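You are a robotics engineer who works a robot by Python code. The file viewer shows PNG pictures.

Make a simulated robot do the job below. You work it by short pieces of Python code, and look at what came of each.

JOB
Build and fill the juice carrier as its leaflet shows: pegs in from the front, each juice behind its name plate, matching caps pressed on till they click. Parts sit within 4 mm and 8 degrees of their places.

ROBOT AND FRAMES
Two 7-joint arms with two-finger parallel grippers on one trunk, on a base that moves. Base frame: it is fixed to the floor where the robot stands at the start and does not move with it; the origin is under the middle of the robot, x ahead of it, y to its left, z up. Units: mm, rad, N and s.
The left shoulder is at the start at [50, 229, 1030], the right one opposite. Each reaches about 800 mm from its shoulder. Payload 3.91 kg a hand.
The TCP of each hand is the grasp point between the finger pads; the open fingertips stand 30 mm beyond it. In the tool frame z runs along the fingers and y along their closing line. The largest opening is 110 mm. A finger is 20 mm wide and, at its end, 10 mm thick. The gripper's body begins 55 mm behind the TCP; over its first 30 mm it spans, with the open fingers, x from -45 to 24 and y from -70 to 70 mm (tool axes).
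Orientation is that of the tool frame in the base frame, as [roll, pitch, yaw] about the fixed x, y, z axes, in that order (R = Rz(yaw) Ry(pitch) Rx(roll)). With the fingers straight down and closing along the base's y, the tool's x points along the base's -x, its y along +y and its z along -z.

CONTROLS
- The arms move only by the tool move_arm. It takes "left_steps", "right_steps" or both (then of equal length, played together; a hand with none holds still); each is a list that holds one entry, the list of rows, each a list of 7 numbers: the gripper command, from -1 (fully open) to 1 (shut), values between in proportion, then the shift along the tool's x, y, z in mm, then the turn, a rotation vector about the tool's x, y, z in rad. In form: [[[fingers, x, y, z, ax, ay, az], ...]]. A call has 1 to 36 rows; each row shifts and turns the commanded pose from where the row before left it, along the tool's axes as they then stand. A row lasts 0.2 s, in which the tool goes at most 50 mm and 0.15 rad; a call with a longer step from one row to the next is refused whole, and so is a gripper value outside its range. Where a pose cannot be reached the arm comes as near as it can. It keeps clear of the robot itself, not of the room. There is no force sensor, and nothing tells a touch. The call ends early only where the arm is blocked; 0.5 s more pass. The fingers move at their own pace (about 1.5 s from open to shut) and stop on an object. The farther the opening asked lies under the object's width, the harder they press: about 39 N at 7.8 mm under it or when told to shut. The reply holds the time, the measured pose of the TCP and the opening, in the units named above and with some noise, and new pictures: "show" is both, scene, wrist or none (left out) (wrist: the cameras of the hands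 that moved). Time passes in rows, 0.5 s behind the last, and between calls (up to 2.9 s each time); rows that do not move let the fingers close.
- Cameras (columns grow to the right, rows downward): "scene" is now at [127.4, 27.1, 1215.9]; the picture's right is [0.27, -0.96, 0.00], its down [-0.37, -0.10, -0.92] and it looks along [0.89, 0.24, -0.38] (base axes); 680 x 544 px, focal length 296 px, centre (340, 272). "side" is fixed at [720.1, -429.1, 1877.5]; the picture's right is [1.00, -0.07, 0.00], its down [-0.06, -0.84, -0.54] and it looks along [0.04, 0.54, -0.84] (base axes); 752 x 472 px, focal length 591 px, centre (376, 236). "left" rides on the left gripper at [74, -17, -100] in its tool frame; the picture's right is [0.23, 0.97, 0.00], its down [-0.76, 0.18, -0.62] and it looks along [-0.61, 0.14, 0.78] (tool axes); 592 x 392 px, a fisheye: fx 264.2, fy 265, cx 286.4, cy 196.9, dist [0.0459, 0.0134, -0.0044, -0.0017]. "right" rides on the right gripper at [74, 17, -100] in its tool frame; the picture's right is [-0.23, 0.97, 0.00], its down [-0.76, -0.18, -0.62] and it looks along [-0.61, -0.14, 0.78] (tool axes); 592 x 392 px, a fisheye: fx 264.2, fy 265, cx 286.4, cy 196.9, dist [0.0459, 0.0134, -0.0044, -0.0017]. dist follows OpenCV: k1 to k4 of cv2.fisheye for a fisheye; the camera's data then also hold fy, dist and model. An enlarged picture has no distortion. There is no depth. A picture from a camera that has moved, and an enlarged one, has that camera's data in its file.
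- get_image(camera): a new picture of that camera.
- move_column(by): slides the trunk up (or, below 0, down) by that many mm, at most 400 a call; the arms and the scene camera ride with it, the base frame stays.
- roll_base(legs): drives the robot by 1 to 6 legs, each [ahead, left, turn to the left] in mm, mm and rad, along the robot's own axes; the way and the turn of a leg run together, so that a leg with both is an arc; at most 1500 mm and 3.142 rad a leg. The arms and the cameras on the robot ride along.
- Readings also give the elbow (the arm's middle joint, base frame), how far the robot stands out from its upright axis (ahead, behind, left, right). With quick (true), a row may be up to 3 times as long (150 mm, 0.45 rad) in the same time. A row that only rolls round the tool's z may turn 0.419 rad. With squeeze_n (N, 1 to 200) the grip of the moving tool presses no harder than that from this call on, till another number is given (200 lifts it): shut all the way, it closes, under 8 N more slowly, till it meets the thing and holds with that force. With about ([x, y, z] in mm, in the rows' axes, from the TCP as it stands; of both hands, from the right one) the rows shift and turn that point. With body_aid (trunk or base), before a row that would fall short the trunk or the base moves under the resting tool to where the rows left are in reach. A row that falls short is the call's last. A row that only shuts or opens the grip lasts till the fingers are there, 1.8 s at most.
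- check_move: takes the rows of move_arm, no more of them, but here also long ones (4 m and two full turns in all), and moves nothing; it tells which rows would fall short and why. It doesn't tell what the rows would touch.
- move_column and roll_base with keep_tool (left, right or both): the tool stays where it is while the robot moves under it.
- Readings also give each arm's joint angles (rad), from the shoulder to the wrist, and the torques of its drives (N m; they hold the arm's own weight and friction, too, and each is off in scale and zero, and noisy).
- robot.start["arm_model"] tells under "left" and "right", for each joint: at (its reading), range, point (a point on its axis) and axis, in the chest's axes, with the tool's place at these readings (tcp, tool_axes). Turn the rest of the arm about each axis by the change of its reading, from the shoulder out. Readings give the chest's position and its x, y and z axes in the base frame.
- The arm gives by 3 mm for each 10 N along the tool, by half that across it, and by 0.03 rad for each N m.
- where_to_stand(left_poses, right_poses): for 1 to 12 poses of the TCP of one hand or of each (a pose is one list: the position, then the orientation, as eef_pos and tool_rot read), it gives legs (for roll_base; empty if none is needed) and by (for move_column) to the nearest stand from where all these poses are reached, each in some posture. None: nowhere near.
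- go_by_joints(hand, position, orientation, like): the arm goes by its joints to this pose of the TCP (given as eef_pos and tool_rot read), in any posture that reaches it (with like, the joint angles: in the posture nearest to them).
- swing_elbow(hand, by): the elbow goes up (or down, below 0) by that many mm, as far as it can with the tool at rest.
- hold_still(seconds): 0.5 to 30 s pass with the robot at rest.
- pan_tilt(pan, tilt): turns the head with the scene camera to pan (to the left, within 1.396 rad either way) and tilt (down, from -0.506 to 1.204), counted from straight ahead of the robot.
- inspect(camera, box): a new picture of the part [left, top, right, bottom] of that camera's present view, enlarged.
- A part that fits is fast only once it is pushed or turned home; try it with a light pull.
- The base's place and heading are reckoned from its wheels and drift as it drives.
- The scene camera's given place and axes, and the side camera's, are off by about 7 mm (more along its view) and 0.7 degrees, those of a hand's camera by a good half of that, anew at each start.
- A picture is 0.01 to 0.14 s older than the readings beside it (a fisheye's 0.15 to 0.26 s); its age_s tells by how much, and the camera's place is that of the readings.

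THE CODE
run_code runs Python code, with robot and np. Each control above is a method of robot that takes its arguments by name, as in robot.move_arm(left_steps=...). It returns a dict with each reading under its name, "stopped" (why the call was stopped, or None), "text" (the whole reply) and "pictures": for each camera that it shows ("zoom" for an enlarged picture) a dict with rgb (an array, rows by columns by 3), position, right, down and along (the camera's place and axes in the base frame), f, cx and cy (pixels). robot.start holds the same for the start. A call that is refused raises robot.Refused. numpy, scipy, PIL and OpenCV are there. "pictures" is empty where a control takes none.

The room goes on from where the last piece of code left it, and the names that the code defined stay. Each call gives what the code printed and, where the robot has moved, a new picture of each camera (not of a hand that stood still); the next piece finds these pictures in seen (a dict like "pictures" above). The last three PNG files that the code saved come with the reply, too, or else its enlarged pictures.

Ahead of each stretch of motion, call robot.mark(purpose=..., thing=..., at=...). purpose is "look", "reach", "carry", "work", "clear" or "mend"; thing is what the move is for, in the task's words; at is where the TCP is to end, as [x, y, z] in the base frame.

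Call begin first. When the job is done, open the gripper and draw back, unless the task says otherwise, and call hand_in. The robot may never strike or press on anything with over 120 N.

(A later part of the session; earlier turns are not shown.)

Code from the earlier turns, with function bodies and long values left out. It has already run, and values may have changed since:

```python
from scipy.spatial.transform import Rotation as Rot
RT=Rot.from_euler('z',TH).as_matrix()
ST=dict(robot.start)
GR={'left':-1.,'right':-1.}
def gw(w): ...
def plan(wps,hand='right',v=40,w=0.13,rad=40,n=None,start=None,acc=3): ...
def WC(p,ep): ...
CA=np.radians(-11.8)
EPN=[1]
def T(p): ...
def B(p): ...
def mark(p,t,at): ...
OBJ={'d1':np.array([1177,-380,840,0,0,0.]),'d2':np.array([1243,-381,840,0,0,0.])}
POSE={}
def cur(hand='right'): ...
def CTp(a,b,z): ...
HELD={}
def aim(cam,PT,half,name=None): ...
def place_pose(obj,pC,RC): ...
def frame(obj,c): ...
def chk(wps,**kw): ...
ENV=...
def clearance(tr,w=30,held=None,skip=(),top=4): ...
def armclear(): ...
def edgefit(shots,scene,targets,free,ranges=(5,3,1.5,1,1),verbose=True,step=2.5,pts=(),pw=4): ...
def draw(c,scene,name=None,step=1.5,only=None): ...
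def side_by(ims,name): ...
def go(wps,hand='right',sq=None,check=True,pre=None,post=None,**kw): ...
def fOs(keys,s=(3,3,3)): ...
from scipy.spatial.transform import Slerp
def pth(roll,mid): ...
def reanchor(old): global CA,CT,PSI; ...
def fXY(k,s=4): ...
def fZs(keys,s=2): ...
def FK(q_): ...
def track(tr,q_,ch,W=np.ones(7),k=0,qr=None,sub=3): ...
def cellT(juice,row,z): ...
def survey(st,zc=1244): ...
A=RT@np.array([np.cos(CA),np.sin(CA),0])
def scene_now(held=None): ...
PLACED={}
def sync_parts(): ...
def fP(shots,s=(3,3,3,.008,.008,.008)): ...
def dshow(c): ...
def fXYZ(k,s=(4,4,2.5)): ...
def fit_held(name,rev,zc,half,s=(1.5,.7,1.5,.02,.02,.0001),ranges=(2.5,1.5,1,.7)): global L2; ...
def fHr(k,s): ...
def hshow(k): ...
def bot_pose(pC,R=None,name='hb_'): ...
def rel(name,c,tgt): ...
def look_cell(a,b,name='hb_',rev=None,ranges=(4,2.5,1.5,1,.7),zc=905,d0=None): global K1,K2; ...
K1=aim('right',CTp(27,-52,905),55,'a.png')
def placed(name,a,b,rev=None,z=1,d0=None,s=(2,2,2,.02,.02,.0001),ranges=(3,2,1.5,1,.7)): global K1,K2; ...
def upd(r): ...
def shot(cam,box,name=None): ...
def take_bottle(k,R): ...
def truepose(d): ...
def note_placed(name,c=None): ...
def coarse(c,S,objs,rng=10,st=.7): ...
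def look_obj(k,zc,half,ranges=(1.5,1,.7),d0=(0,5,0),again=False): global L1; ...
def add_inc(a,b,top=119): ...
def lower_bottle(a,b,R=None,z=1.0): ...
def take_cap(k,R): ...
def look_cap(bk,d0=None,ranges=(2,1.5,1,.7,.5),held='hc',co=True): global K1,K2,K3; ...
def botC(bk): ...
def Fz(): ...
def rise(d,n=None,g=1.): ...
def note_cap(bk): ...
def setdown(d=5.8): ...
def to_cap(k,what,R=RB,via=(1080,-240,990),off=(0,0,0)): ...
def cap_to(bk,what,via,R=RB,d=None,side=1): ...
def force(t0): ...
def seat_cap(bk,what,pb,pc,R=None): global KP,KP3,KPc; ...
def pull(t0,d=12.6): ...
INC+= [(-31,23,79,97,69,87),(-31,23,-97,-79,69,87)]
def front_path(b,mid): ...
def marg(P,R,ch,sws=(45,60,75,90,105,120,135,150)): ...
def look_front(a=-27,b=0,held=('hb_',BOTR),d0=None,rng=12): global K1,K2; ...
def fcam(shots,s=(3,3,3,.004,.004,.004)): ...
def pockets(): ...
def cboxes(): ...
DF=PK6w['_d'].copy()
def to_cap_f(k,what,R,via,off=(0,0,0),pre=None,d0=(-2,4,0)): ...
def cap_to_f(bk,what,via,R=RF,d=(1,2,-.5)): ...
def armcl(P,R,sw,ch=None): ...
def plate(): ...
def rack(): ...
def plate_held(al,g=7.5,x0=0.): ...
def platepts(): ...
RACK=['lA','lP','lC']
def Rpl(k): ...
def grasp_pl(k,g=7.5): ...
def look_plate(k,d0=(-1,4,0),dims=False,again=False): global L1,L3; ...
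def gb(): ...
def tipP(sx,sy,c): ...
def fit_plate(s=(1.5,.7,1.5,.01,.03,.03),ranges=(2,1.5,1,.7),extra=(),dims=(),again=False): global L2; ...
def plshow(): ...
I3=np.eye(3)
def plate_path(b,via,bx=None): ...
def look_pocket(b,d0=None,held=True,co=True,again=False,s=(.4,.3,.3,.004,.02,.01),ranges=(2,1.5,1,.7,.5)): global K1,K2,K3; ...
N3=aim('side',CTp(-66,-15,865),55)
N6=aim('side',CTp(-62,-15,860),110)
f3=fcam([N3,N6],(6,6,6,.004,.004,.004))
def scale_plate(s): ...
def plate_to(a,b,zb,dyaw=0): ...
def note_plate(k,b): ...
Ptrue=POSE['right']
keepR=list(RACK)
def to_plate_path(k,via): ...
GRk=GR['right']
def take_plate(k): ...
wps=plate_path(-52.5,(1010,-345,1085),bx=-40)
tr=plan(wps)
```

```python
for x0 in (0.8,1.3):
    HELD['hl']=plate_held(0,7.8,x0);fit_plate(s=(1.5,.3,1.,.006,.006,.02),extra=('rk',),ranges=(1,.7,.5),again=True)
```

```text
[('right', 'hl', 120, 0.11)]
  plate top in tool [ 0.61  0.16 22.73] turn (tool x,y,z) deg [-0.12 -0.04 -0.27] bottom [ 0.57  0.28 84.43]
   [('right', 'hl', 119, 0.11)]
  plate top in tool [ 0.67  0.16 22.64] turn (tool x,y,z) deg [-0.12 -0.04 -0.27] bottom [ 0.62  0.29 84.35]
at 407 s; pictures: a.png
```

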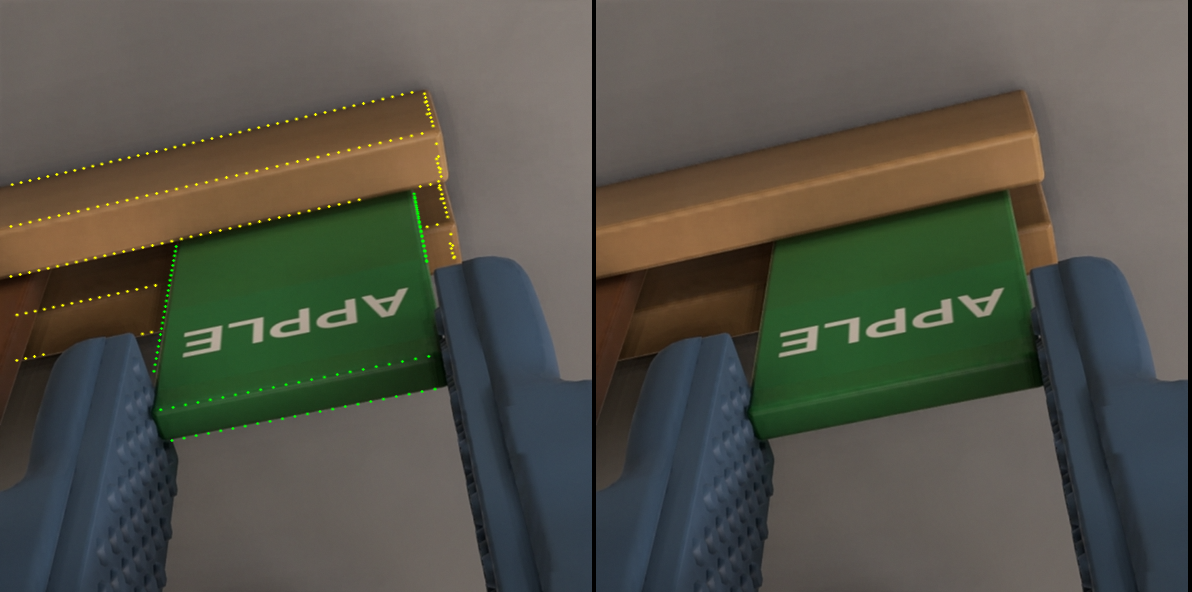

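```python
def plate_path(b,via,bx):
    P,R0=cur();Ph,Rh=place_pose('hl',[-69.5,b,93],I3);Rm=Slerp([0,1],Rot.from_matrix([R0,Rh]))(.5).as_matrix()
    return [(P+[0,0,55],R0,None,22,22),(B(via),Rm,None,70),(*place_pose('hl',[35,bx+8,267],I3),None,30),(*place_pose('hl',[-74,bx,263],I3),None,45,36),(Ph,Rh,None,0,30)]
cur();truepose((1.2,.5,0));wps=plate_path(-52.5,(1010,-355,1085),-42);tr=plan(wps)
m=clearance(tr[3:],35,platepts(),top=5);mark('carry','APPLE name plate',T(place_pose('hl',[-65.2,-52.5,62],I3)[0]))
if m>4 and go(wps): armclear();r=look_pocket(-52.5,d0=DF,s=(.3,.2,.3,.004,.01,.01))
```

```text
clear 19 [(('held', 'carrier'), 6, 18), (('tip+', 'carrier'), 10, 18), (('tip-', 'carrier'), 10, 18), (('fing+', 'carrier'), 14, 18), (('fing-', 'carrier'), 14, 18)]
right t 411.5 TCP [ 721.8 -452.   945.3] z-axis [ 0.001 -0.003 -1.   ] x-axis [-0.977  0.213 -0.002] w 35.1 
  q [1.51, 2.429, -1.963, 2.103, 1.379, -1.175, 0.101] elbow [ 451.8 -400.3 1252.7] chest z 1249.1 
  tq [-5.43, 0.99, 4.7, 1.76, 0.0, -0.02, -0.15] stopped None
  rows 22 miss [-3.2 -0.3 -0.5] rot [-0.09 -0.15  0.13]
  forearm [('board', 94), ('leaflet5', 216)]  upper [('leaflet5', 194), ('leaflet4', 208)]
  true-read [ 1.9 -0.3 -0. ] [0.14 0.02 0.29] true TCP [ 723.5 -452.3  945.5]
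  plate top in tool [ 0.83  0.28 22.82] turn (tool x,y,z) deg [-0.11  1.06 -0.46] bottom [ 1.97  0.4  84.52]
  plate top [-70.86 -53.26  92.48] bottom [-71.9  -53.19  30.78] turn (a,b,z) deg [0.08 0.97 0.6 ]
at 412 s; pictures: scene, right, side, a.png, b.png
```

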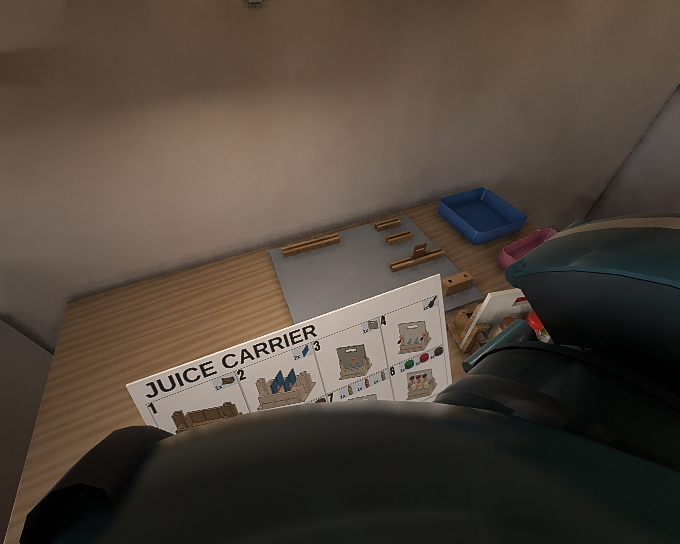

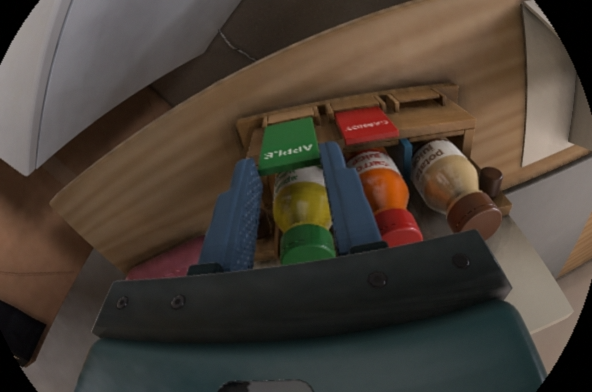

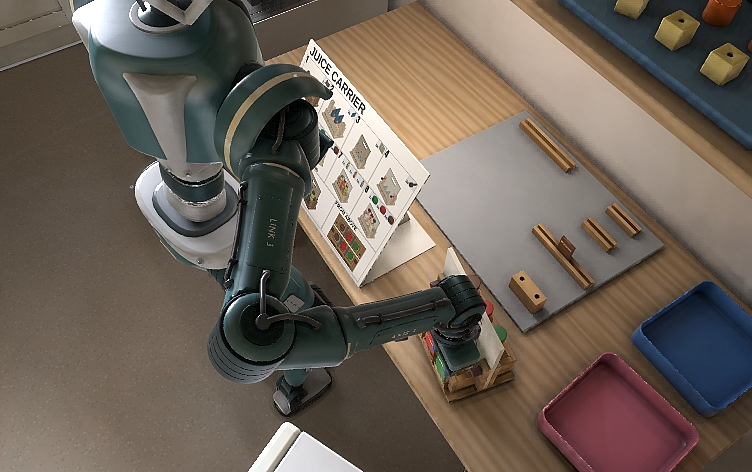

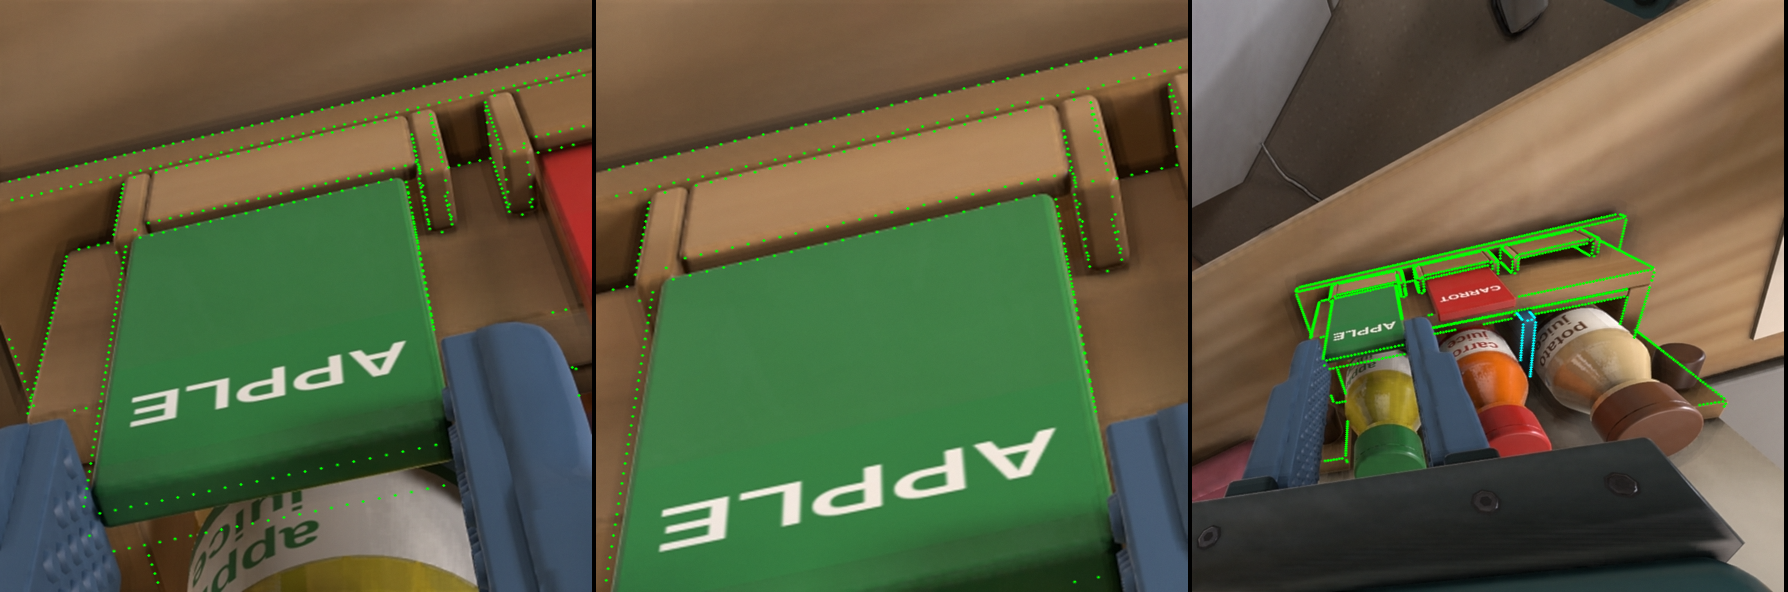

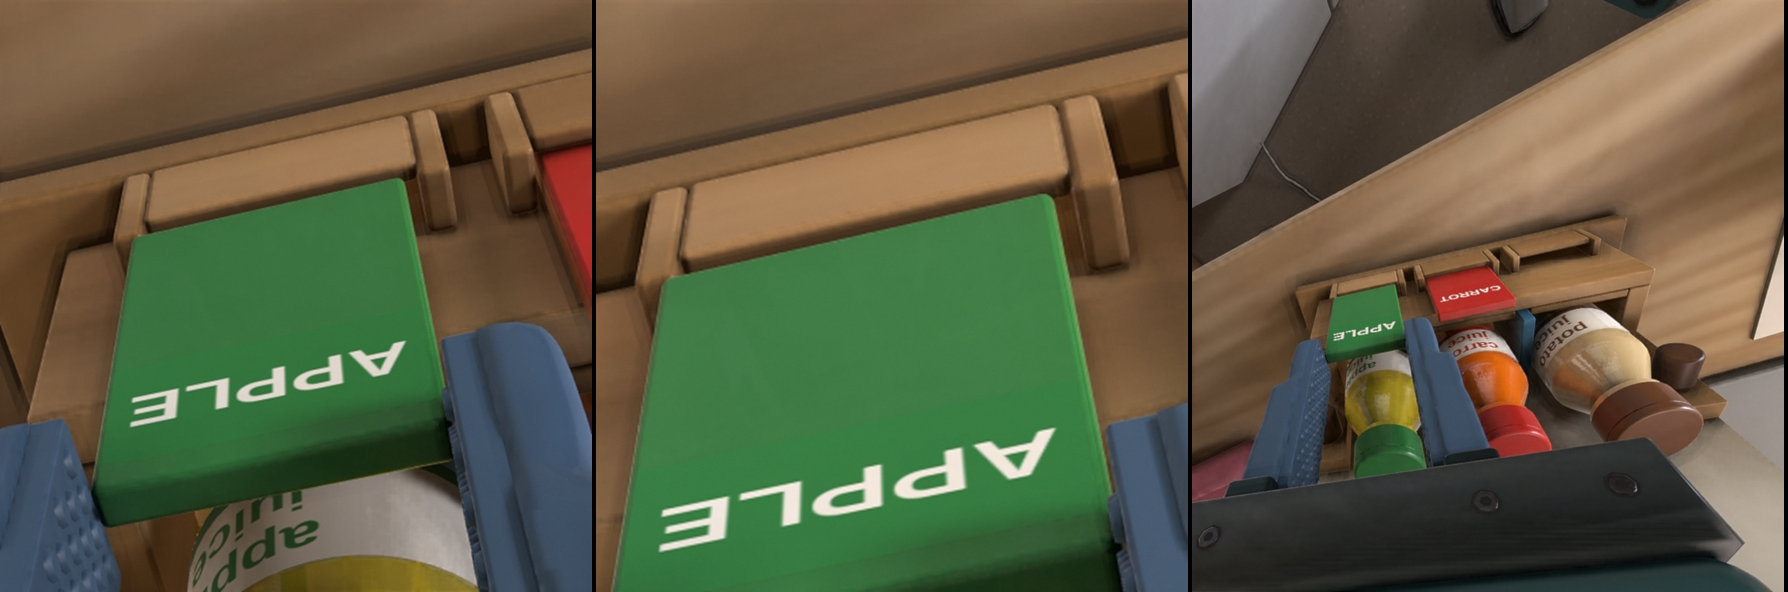

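```python
K1b=shot('right',K1['box']);print('diff',np.abs(K1b['rgb'].astype(float)-K1['rgb']).mean())
best=[]
for z0,x0 in ((26,.8),(27.5,.8),(25,2)):
    HELD['hl']=plate_held(0,30-z0,x0);edgefit([K1,K3],{'hl':plate},['hl'],[fHr('hl',(1.5,.3,2,.01,.03,.01))],ranges=(1.5,1,.7,.5),step=2);plshow()
L2n=shot('right',L2['box'])
side_by([draw(K1,{'hl':plate}),K1b['rgb']],'a.png');side_by([L2['rgb'],L2n['rgb']],'b.png');print(ST['right_gripper_width'])
```

```text
diff 3.4490580107134163
   [('right', 'hl', 270, 0.05), ('right', 'hl', 216, 0.03)]
  plate top in tool [-0.07  0.24 27.38] turn (tool x,y,z) deg [-0.14  0.31 -0.09] bottom [ 0.26  0.38 89.08]
   [('right', 'hl', 297, 0.03), ('right', 'hl', 224, 0.03)]
  plate top in tool [ 0.18  0.28 28.21] turn (tool x,y,z) deg [-0.06 -0.22 -0.12] bottom [-0.06  0.34 89.91]
   [('right', 'hl', 294, 0.07), ('right', 'hl', 221, 0.07)]
  plate top in tool [-0.14  0.26 28.71] turn (tool x,y,z) deg [-0.15  0.98 -0.17] bottom [ 0.91  0.42 90.41]
35.1
at 412 s; pictures: a.png, b.png
```

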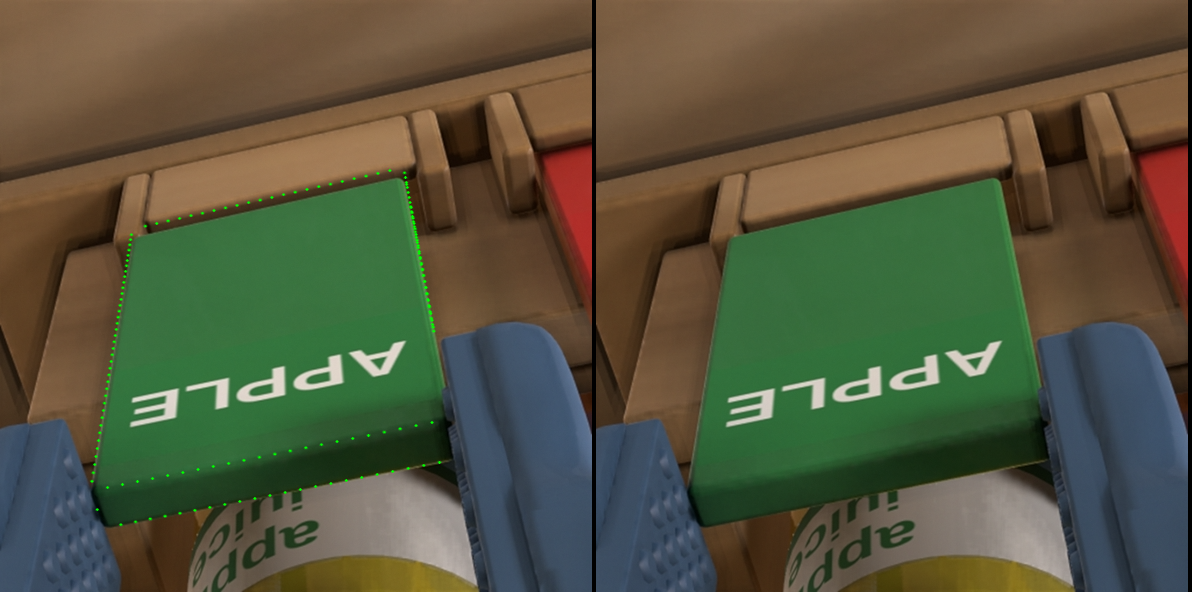

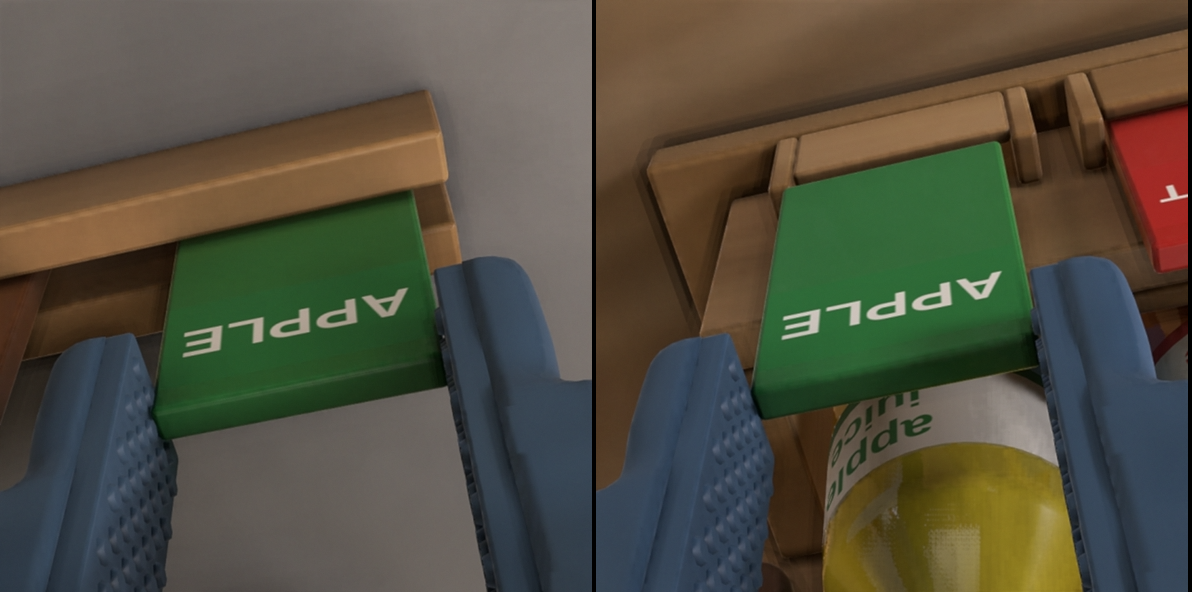

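```python
HELD['hl']=plate_held(0,30-28,.15);r=look_pocket(-52.5,d0=K1['_d'],again=True,co=False,s=(.5,.2,1,.004,.01,.01),ranges=(1,.7,.5))
def side_check(b):
    global N3,N6
    N3=aim('side',CTp(-66,b-10,860),55);N6=aim('side',CTp(-62,b-10,860),110)
    for c in (N3,N6): fP([c])[1](K1['_d'].copy())
    S=scene_now(('hl',plate));f=fcam([N3,N6],(3,3,3,.003,.003,.003));f[1](f3[0]().copy())
    edgefit([N3,N6],S,['C'],[f],ranges=(1.5,1,.7),step=2);side_by([draw(N3,S,only=['C','hl']),N3['rgb']],'c.png')
side_check(-52.5)
```

```text
true-read [ 1.9 -0.3  0. ] [0.16 0.07 0.29] true TCP [ 723.6 -452.4  945.5]
  plate top in tool [ 0.11  0.22 28.34] turn (tool x,y,z) deg [-0.1  -0.18 -0.11] bottom [-0.09  0.33 90.05]
  plate top [-70.06 -53.34  86.99] bottom [-69.83 -53.25  25.29] turn (a,b,z) deg [ 0.08 -0.21  0.25]
   [('side', 'C', 195, 0.19), ('side', 'C', 570, 0.22)]
at 412 s; pictures: a.png, b.png, c.png
```

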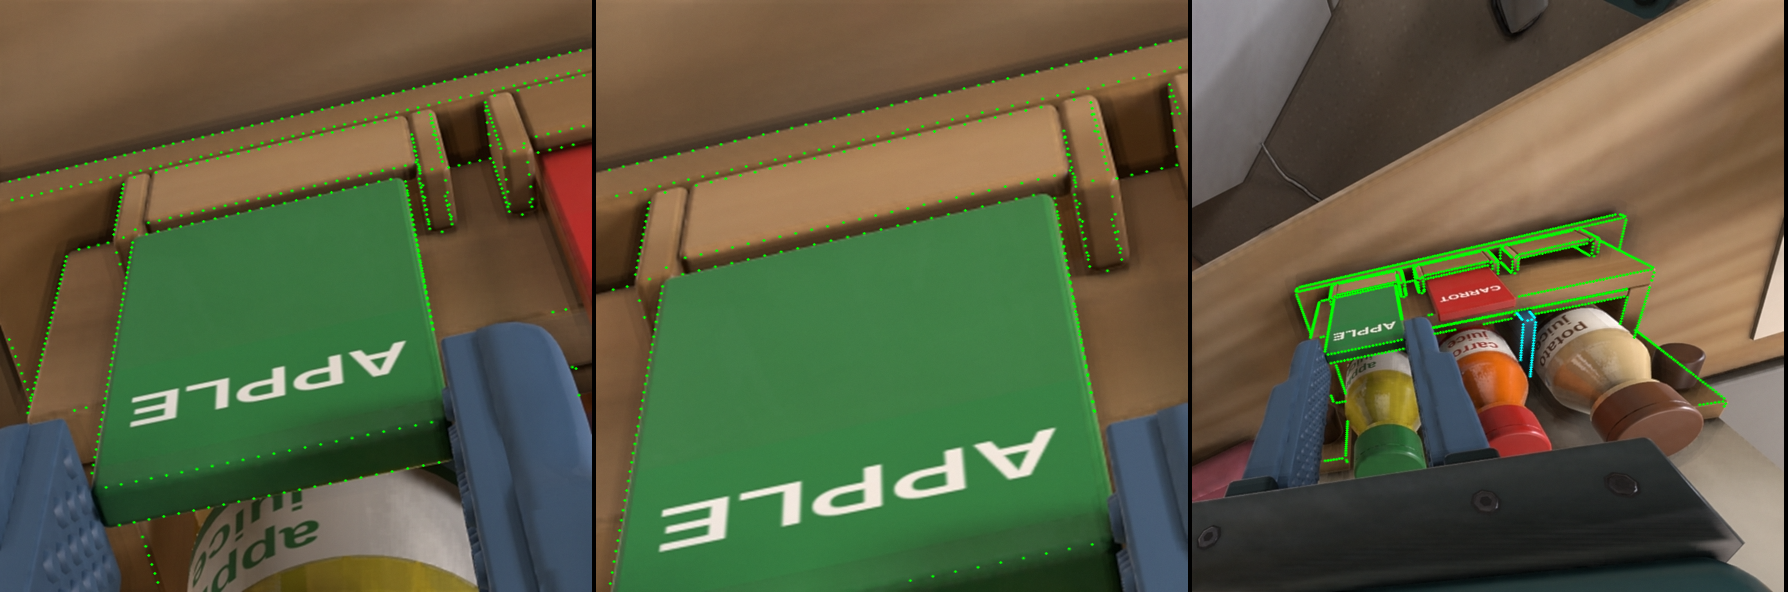

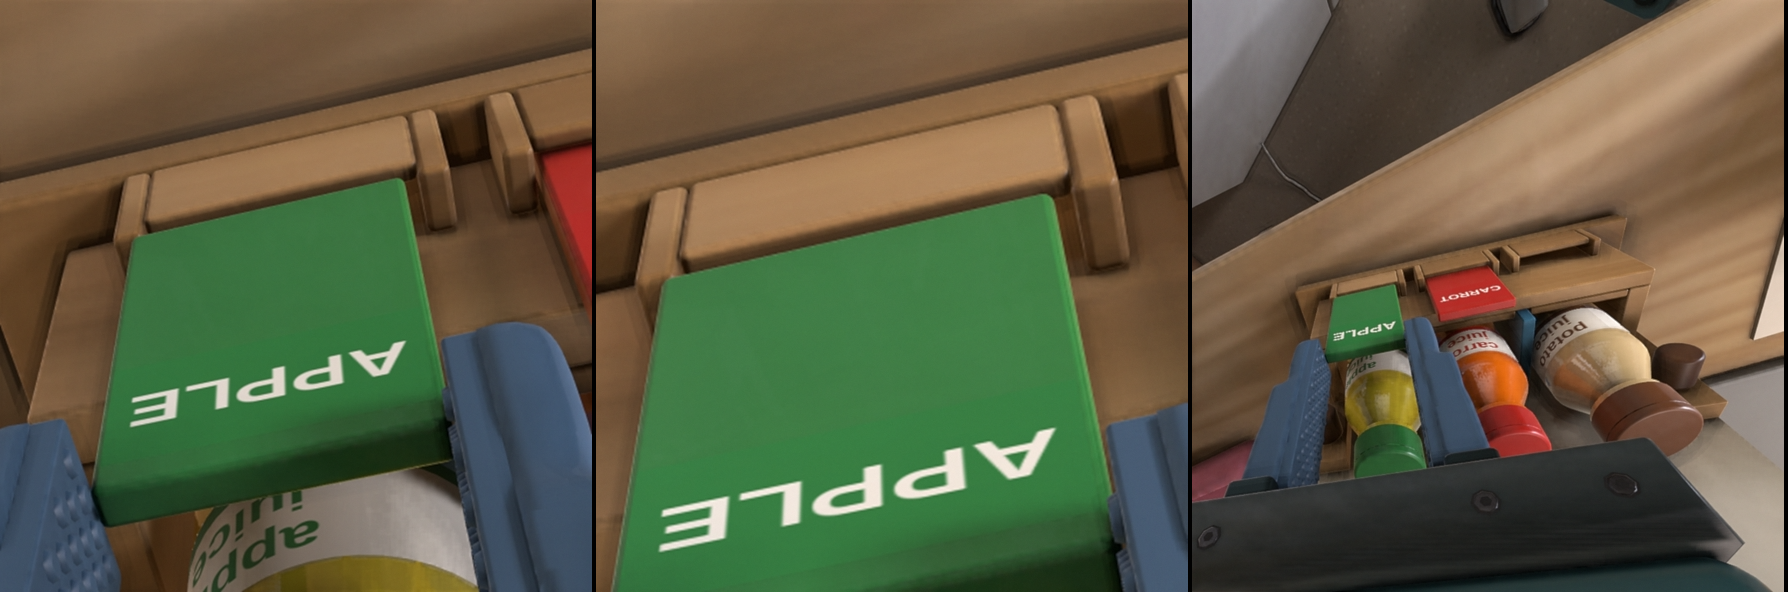

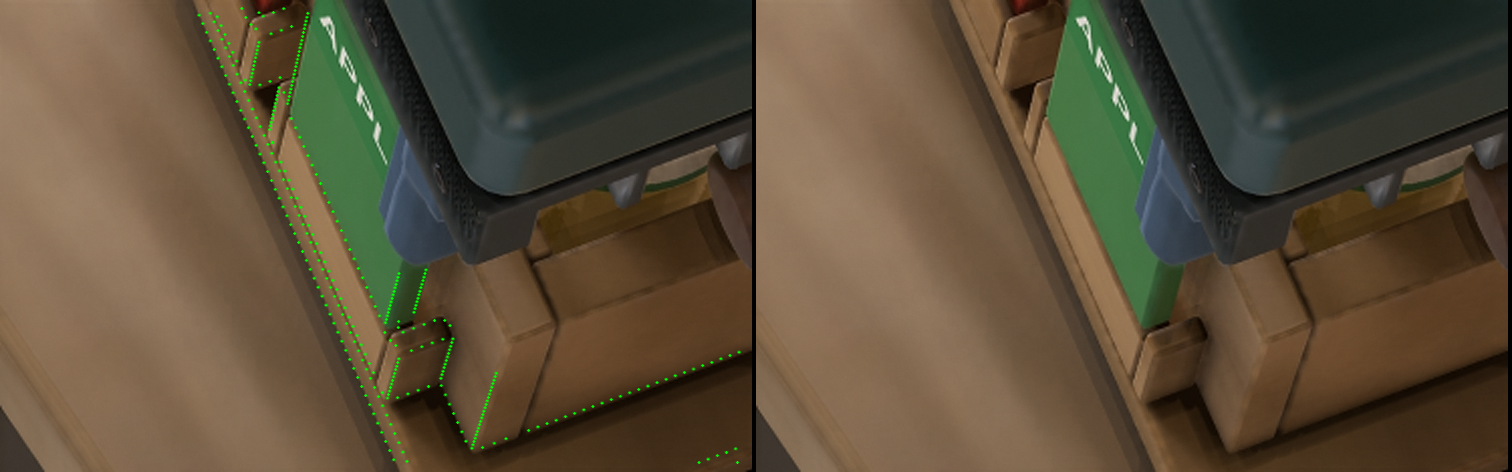

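```python
SS=(.3,.2,.6,.003,.008,.005)
def centred(r,b): return -65.9<r[1][0]<-63.8 and abs(r[1][1]-b)<.9
b=-52.47
go([(*plate_to(-65.1,b,23.2),None,0,2.2)]);r=look_pocket(b,d0=K1['_d'],s=SS)
if not centred(r,b) and r[1][2]>21.8:
    go([(*plate_to(-64.9,b,r[1][2]-.6),None,0,1.6)]);r=look_pocket(b,d0=K1['_d'],s=SS)
if centred(r,b):
    t0=Fz()[0];go([(*plate_to(-65.2,b,10),None,0,3)]);print('F',force(t0));r=look_pocket(b,d0=K1['_d'],s=SS)
```

```text
right t 413.2 TCP [ 728.5 -452.2  944.6] z-axis [ 0.001 -0.005 -1.   ] x-axis [-0.977  0.214 -0.002] w 35.1 
  q [1.515, 2.409, -1.969, 2.094, 1.377, -1.175, 0.115] elbow [ 454.  -401.4 1253.2] chest z 1249.1 
  tq [-5.5, 0.09, 4.85, 1.77, 0.07, 0.07, -0.15] stopped None
  rows 5 miss [0.1 0.4 1.2] rot [-0.27 -0.   -0.33]
  true-read [ 0.5  0.1 -0.6] [0.19 0.17 0.38] true TCP [ 729.1 -452.1  943.9]
  plate top in tool [ 0.13  0.27 28.27] turn (tool x,y,z) deg [-0.09 -0.14 -0.13] bottom [-0.03  0.37 89.98]
  plate top [-64.88 -51.93  85.43] bottom [-64.84 -51.99  23.73] turn (a,b,z) deg [-0.05 -0.04  0.32]
right t 415.3 TCP [ 728.4 -453.1  929.7] z-axis [ 0.002 -0.004 -1.   ] x-axis [-0.977  0.213 -0.003] w 35.1 
  q [1.524, 2.393, -2.018, 2.075, 1.354, -1.136, 0.119] elbow [ 458.7 -404.9 1249.9] chest z 1249.1 
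  tq [-5.53, 0.06, 4.58, 1.98, 0.0, -0.15, -0.15] stopped None
  rows 7 miss [-0.2 -0.6 -0.5] rot [-0.13 -0.24 -0.32]
F 2.5
  true-read [0.3 0.5 0.4] [0.23 0.22 0.29] true TCP [ 728.7 -452.7  930. ]
  plate top in tool [ 0.14  0.28 28.12] turn (tool x,y,z) deg [-0.07  0.03 -0.09] bottom [ 0.17  0.36 89.82]
  plate top [-65.16 -52.52  71.73] bottom [-65.31 -52.49  10.03] turn (a,b,z) deg [0.02 0.14 0.25]
at 416 s; pictures: scene, right, side, a.png, b.png
```

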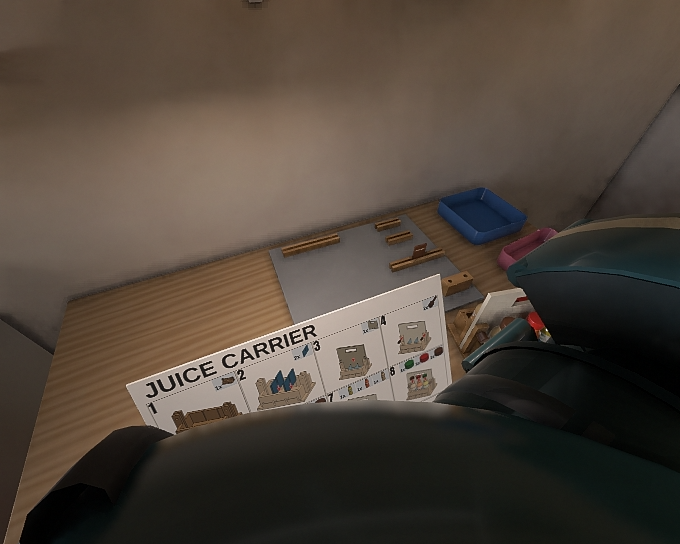

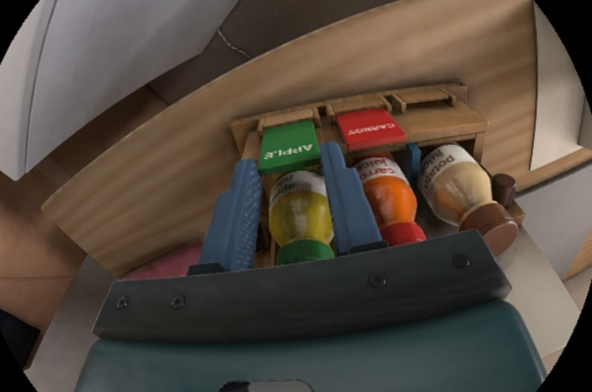

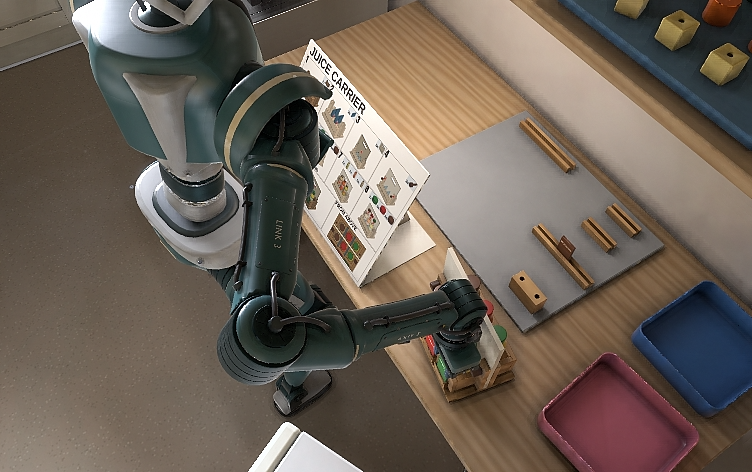

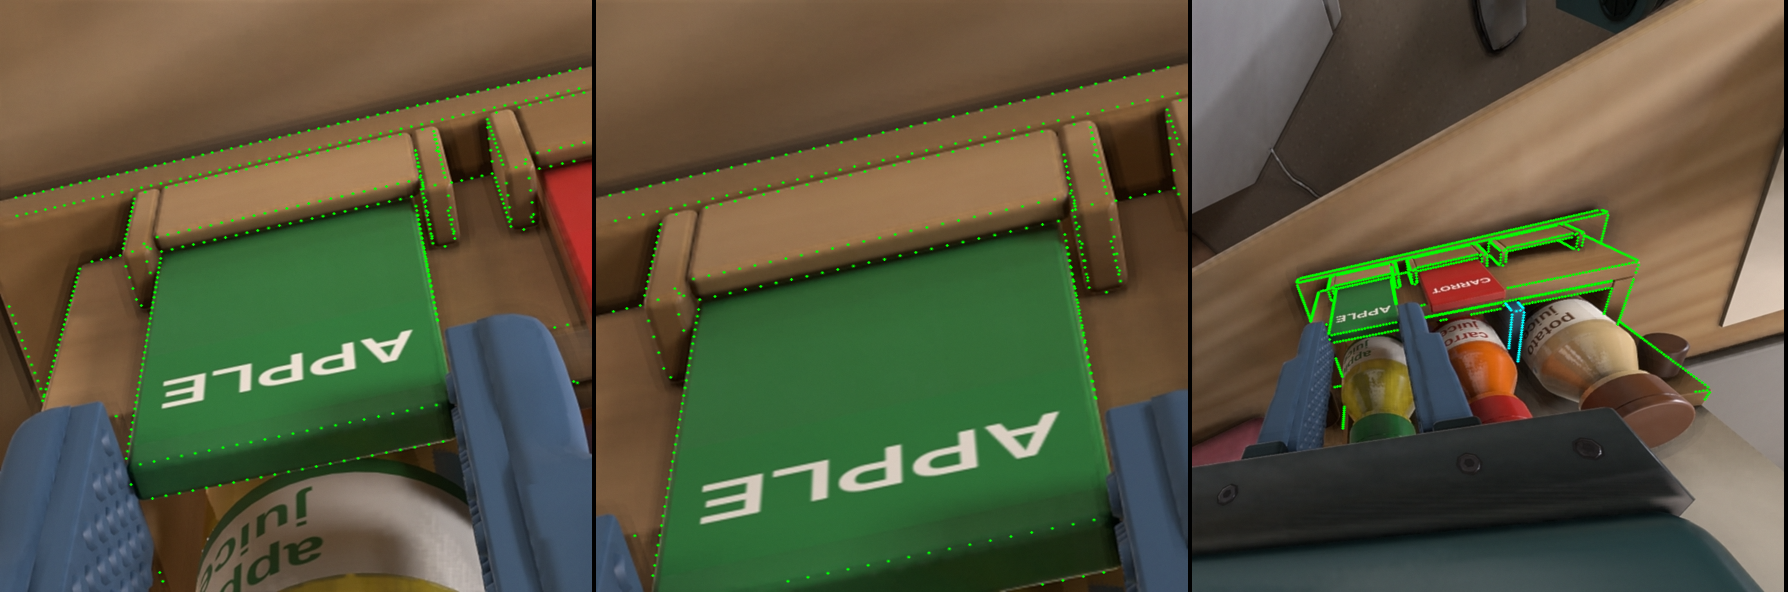

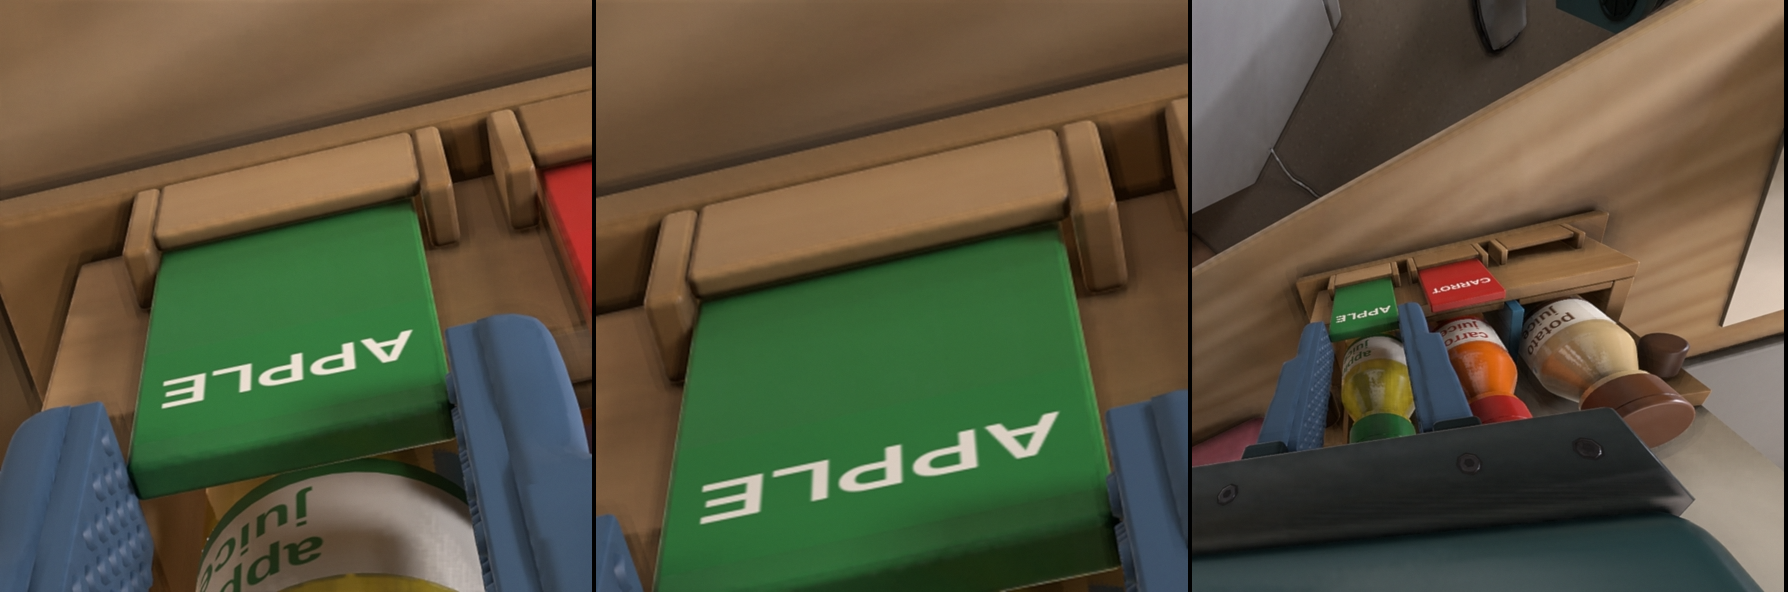

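```python
t0=Fz()[0];mark('work','APPLE name plate',T(plate_to(-65.2,b,0)[0]))
go([(*plate_to(-65.2,b,-1.8),None,0,3)]);print('F',force(t0));r=look_pocket(b,d0=K1['_d'],s=SS)
```

```text
right t 417.1 TCP [ 727.8 -452.2  921.5] z-axis [ 0.    -0.003 -1.   ] x-axis [-0.977  0.214 -0.001] w 35.1 
  q [1.531, 2.377, -2.053, 2.058, 1.339, -1.11, 0.127] elbow [ 462.2 -409.  1243.4] chest z 1249.2 
  tq [-5.36, -0.19, 3.67, 2.27, 0.05, 0.06, -0.11] stopped None
  rows 6 miss [-1.   0.4  3.3] rot [-0.17 -0.12 -0.35]
F 3.7
  true-read [ 0.6 -0.5 -0.1] [0.19 0.22 0.39] true TCP [ 728.5 -452.9  921.4]
  plate top in tool [ 0.16  0.32 28.11] turn (tool x,y,z) deg [-0.08  0.11 -0.07] bottom [ 0.28  0.4  89.81]
  plate top [-65.35 -52.71  63.05] bottom [-65.72 -52.65   1.35] turn (a,b,z) deg [0.05 0.34 0.29]
at 418 s; pictures: scene, right, side, a.png, b.png
```

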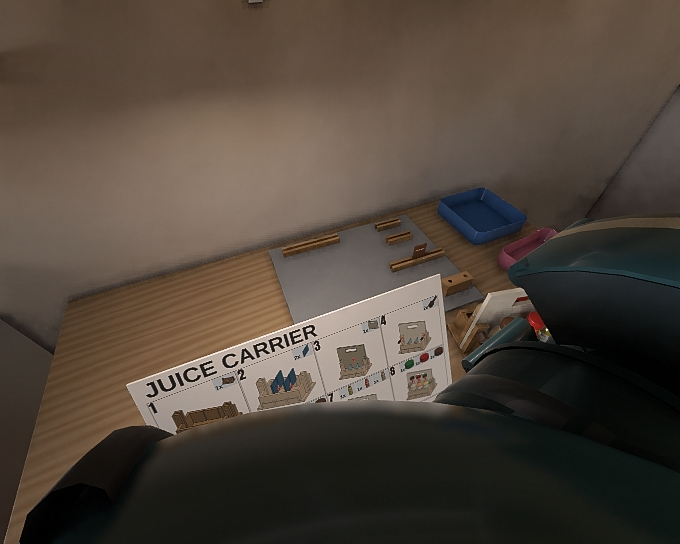

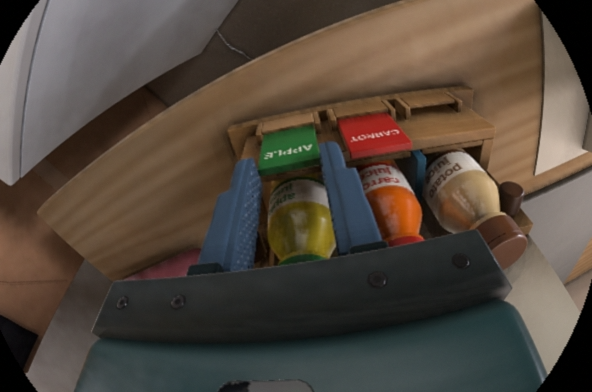

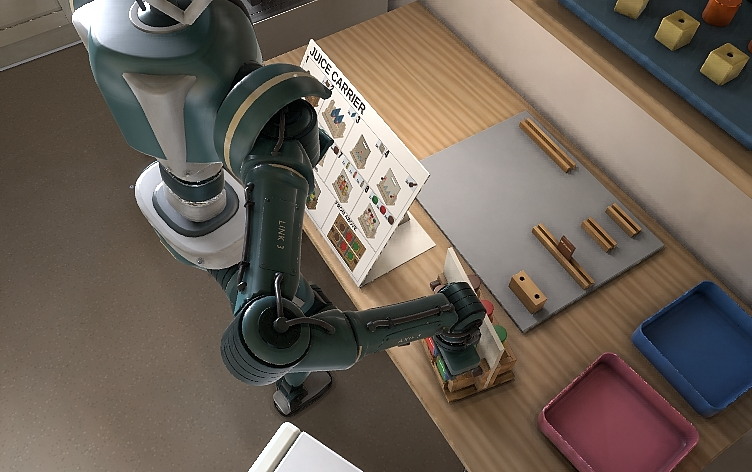

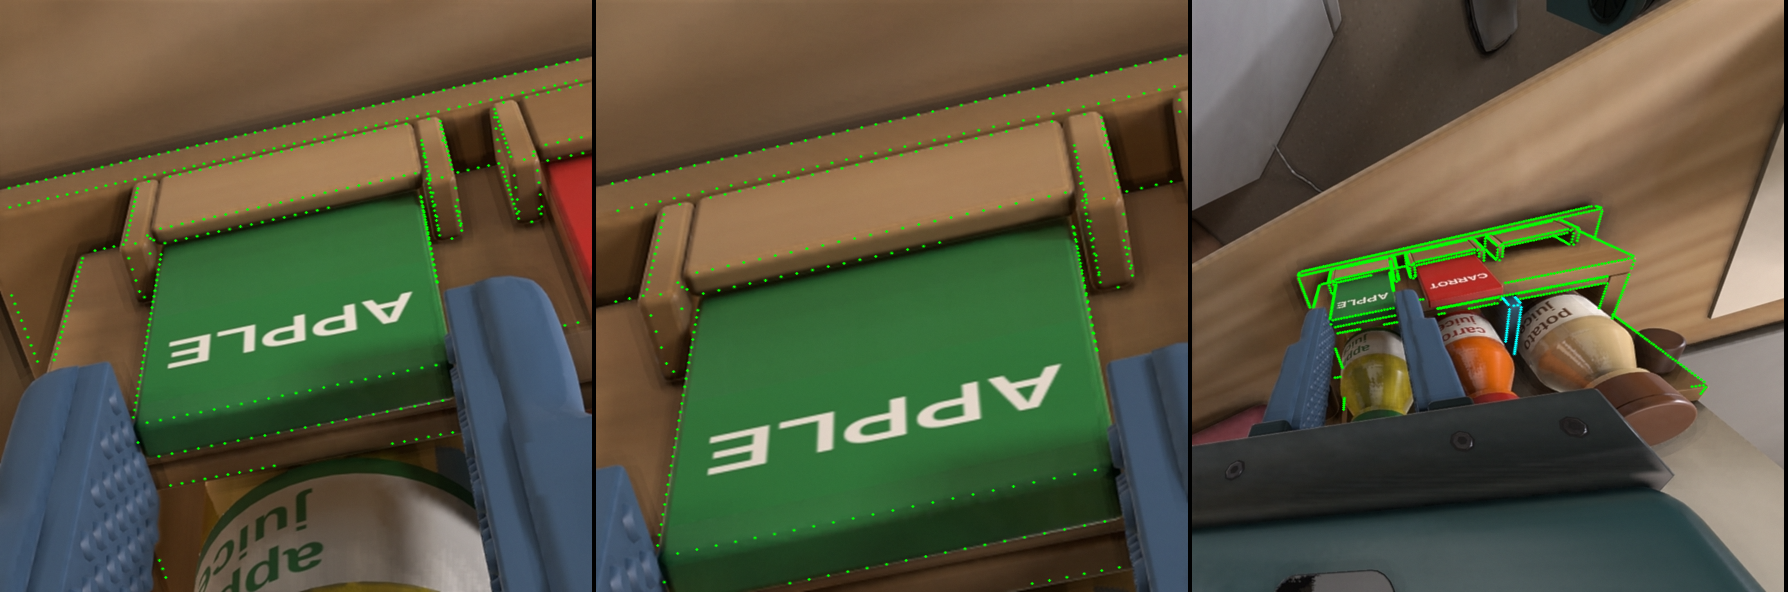

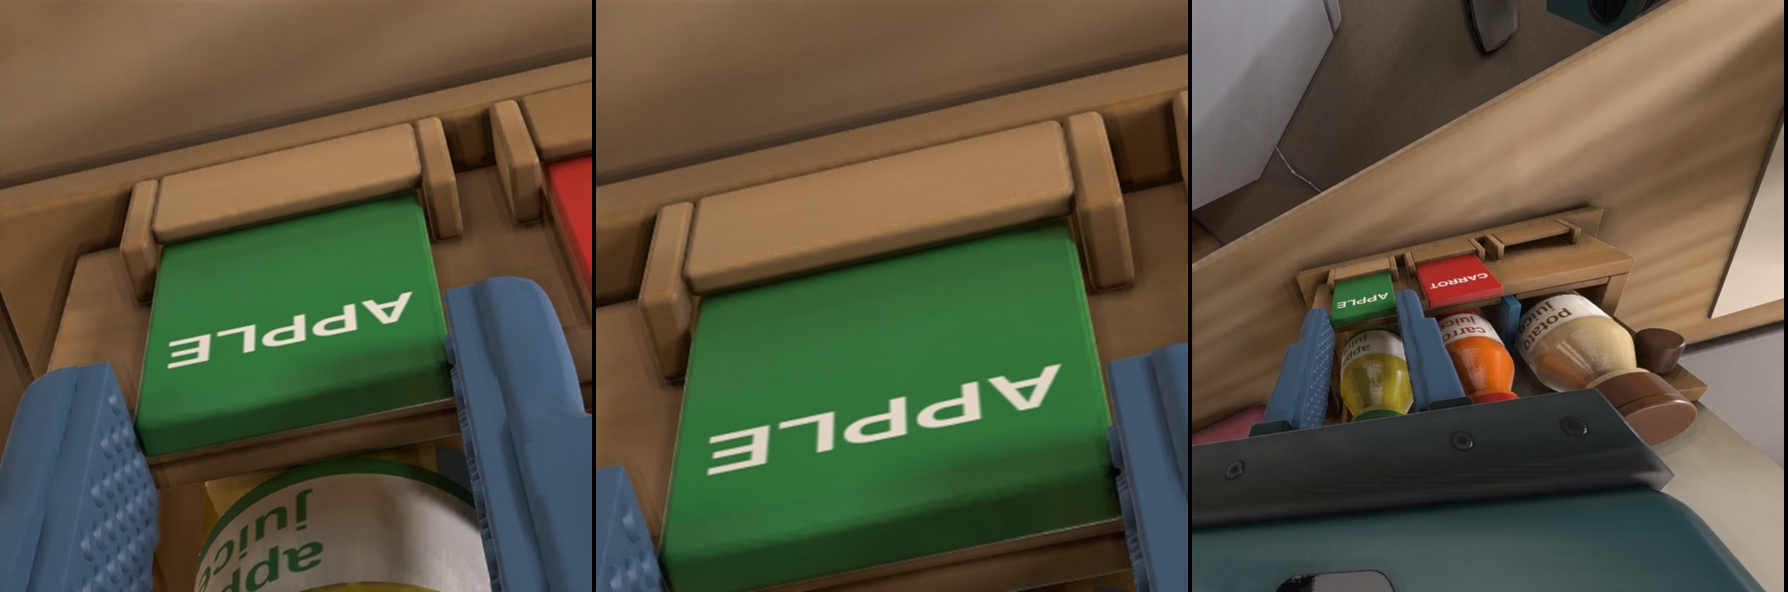

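```python
note_plate('lA',-52.47);Ptrue=POSE['right']
mark('clear','APPLE name plate',T(cur()[0]))
upd(robot.move_arm(right_steps=[[[gw(40),0,0,0,0,0,0]]]));GR['right']=gw(40);cur();POSE['right']=(Ptrue[0]-[0,0,1.5],Ptrue[1]);print(ST['right_gripper_width'])
wps=to_plate_path('lP',(930,-415,1075));tr=plan(wps);m=clearance(tr[2:],46,top=5);mark('reach','POTATO name plate',T(grasp_pl('lP',9.5)))
if ST['right_gripper_width']>38.5 and m>5 and go(wps):
    armclear();look_plate('lP',d0=(-2,5,1));N7=aim('side',CTp(-55,-20,870),90);side_by([N7['rgb']],'c.png')
```

```text
40.1
  clear 16 [(('fing+', 'carrier'), 13, 0), (('tip+', 'carrier'), 14, 0), (('fing-', 'carrier'), 15, 0), (('tip-', 'carrier'), 15, 0), (('tip+', 'lP'), 16, 15)]
right t 422.3 TCP [1082.8 -384.9  939. ] z-axis [ 0.    -0.008 -1.   ] x-axis [-0.999  0.04  -0.001] w 47.7 
  q [1.155, 1.237, -1.389, 1.216, 1.511, -1.328, 0.197] elbow [ 789.6 -410.9 1203.1] chest z 1248.3 
  tq [7.54, 4.43, 5.27, 1.39, -0.02, -0.05, -0.08] stopped None
  rows 18 miss [-0.4 -5.6 -1.2] rot [-0.44 -0.03 -0.63]
  forearm [('board', 134), ('leaflet5', 163)]  upper [('leaflet5', 130), ('board', 133)]
   [('right', 'lP', 166, 0.13), ('right', 'rk', 369, 0.1), ('right', 'lP', 178, 0.22), ('right', 'rk', 758, 0.11)]
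  true-read [-2.1  6.  -0.1] [-0.01  0.07 -0.01] true TCP [1080.7 -379.1  939.2]
lP in tool [-1.    1.33 44.96] [-0.46 -0.17 -0.96]
at 423 s; pictures: scene, right, side, a.png, b.png, c.png
```

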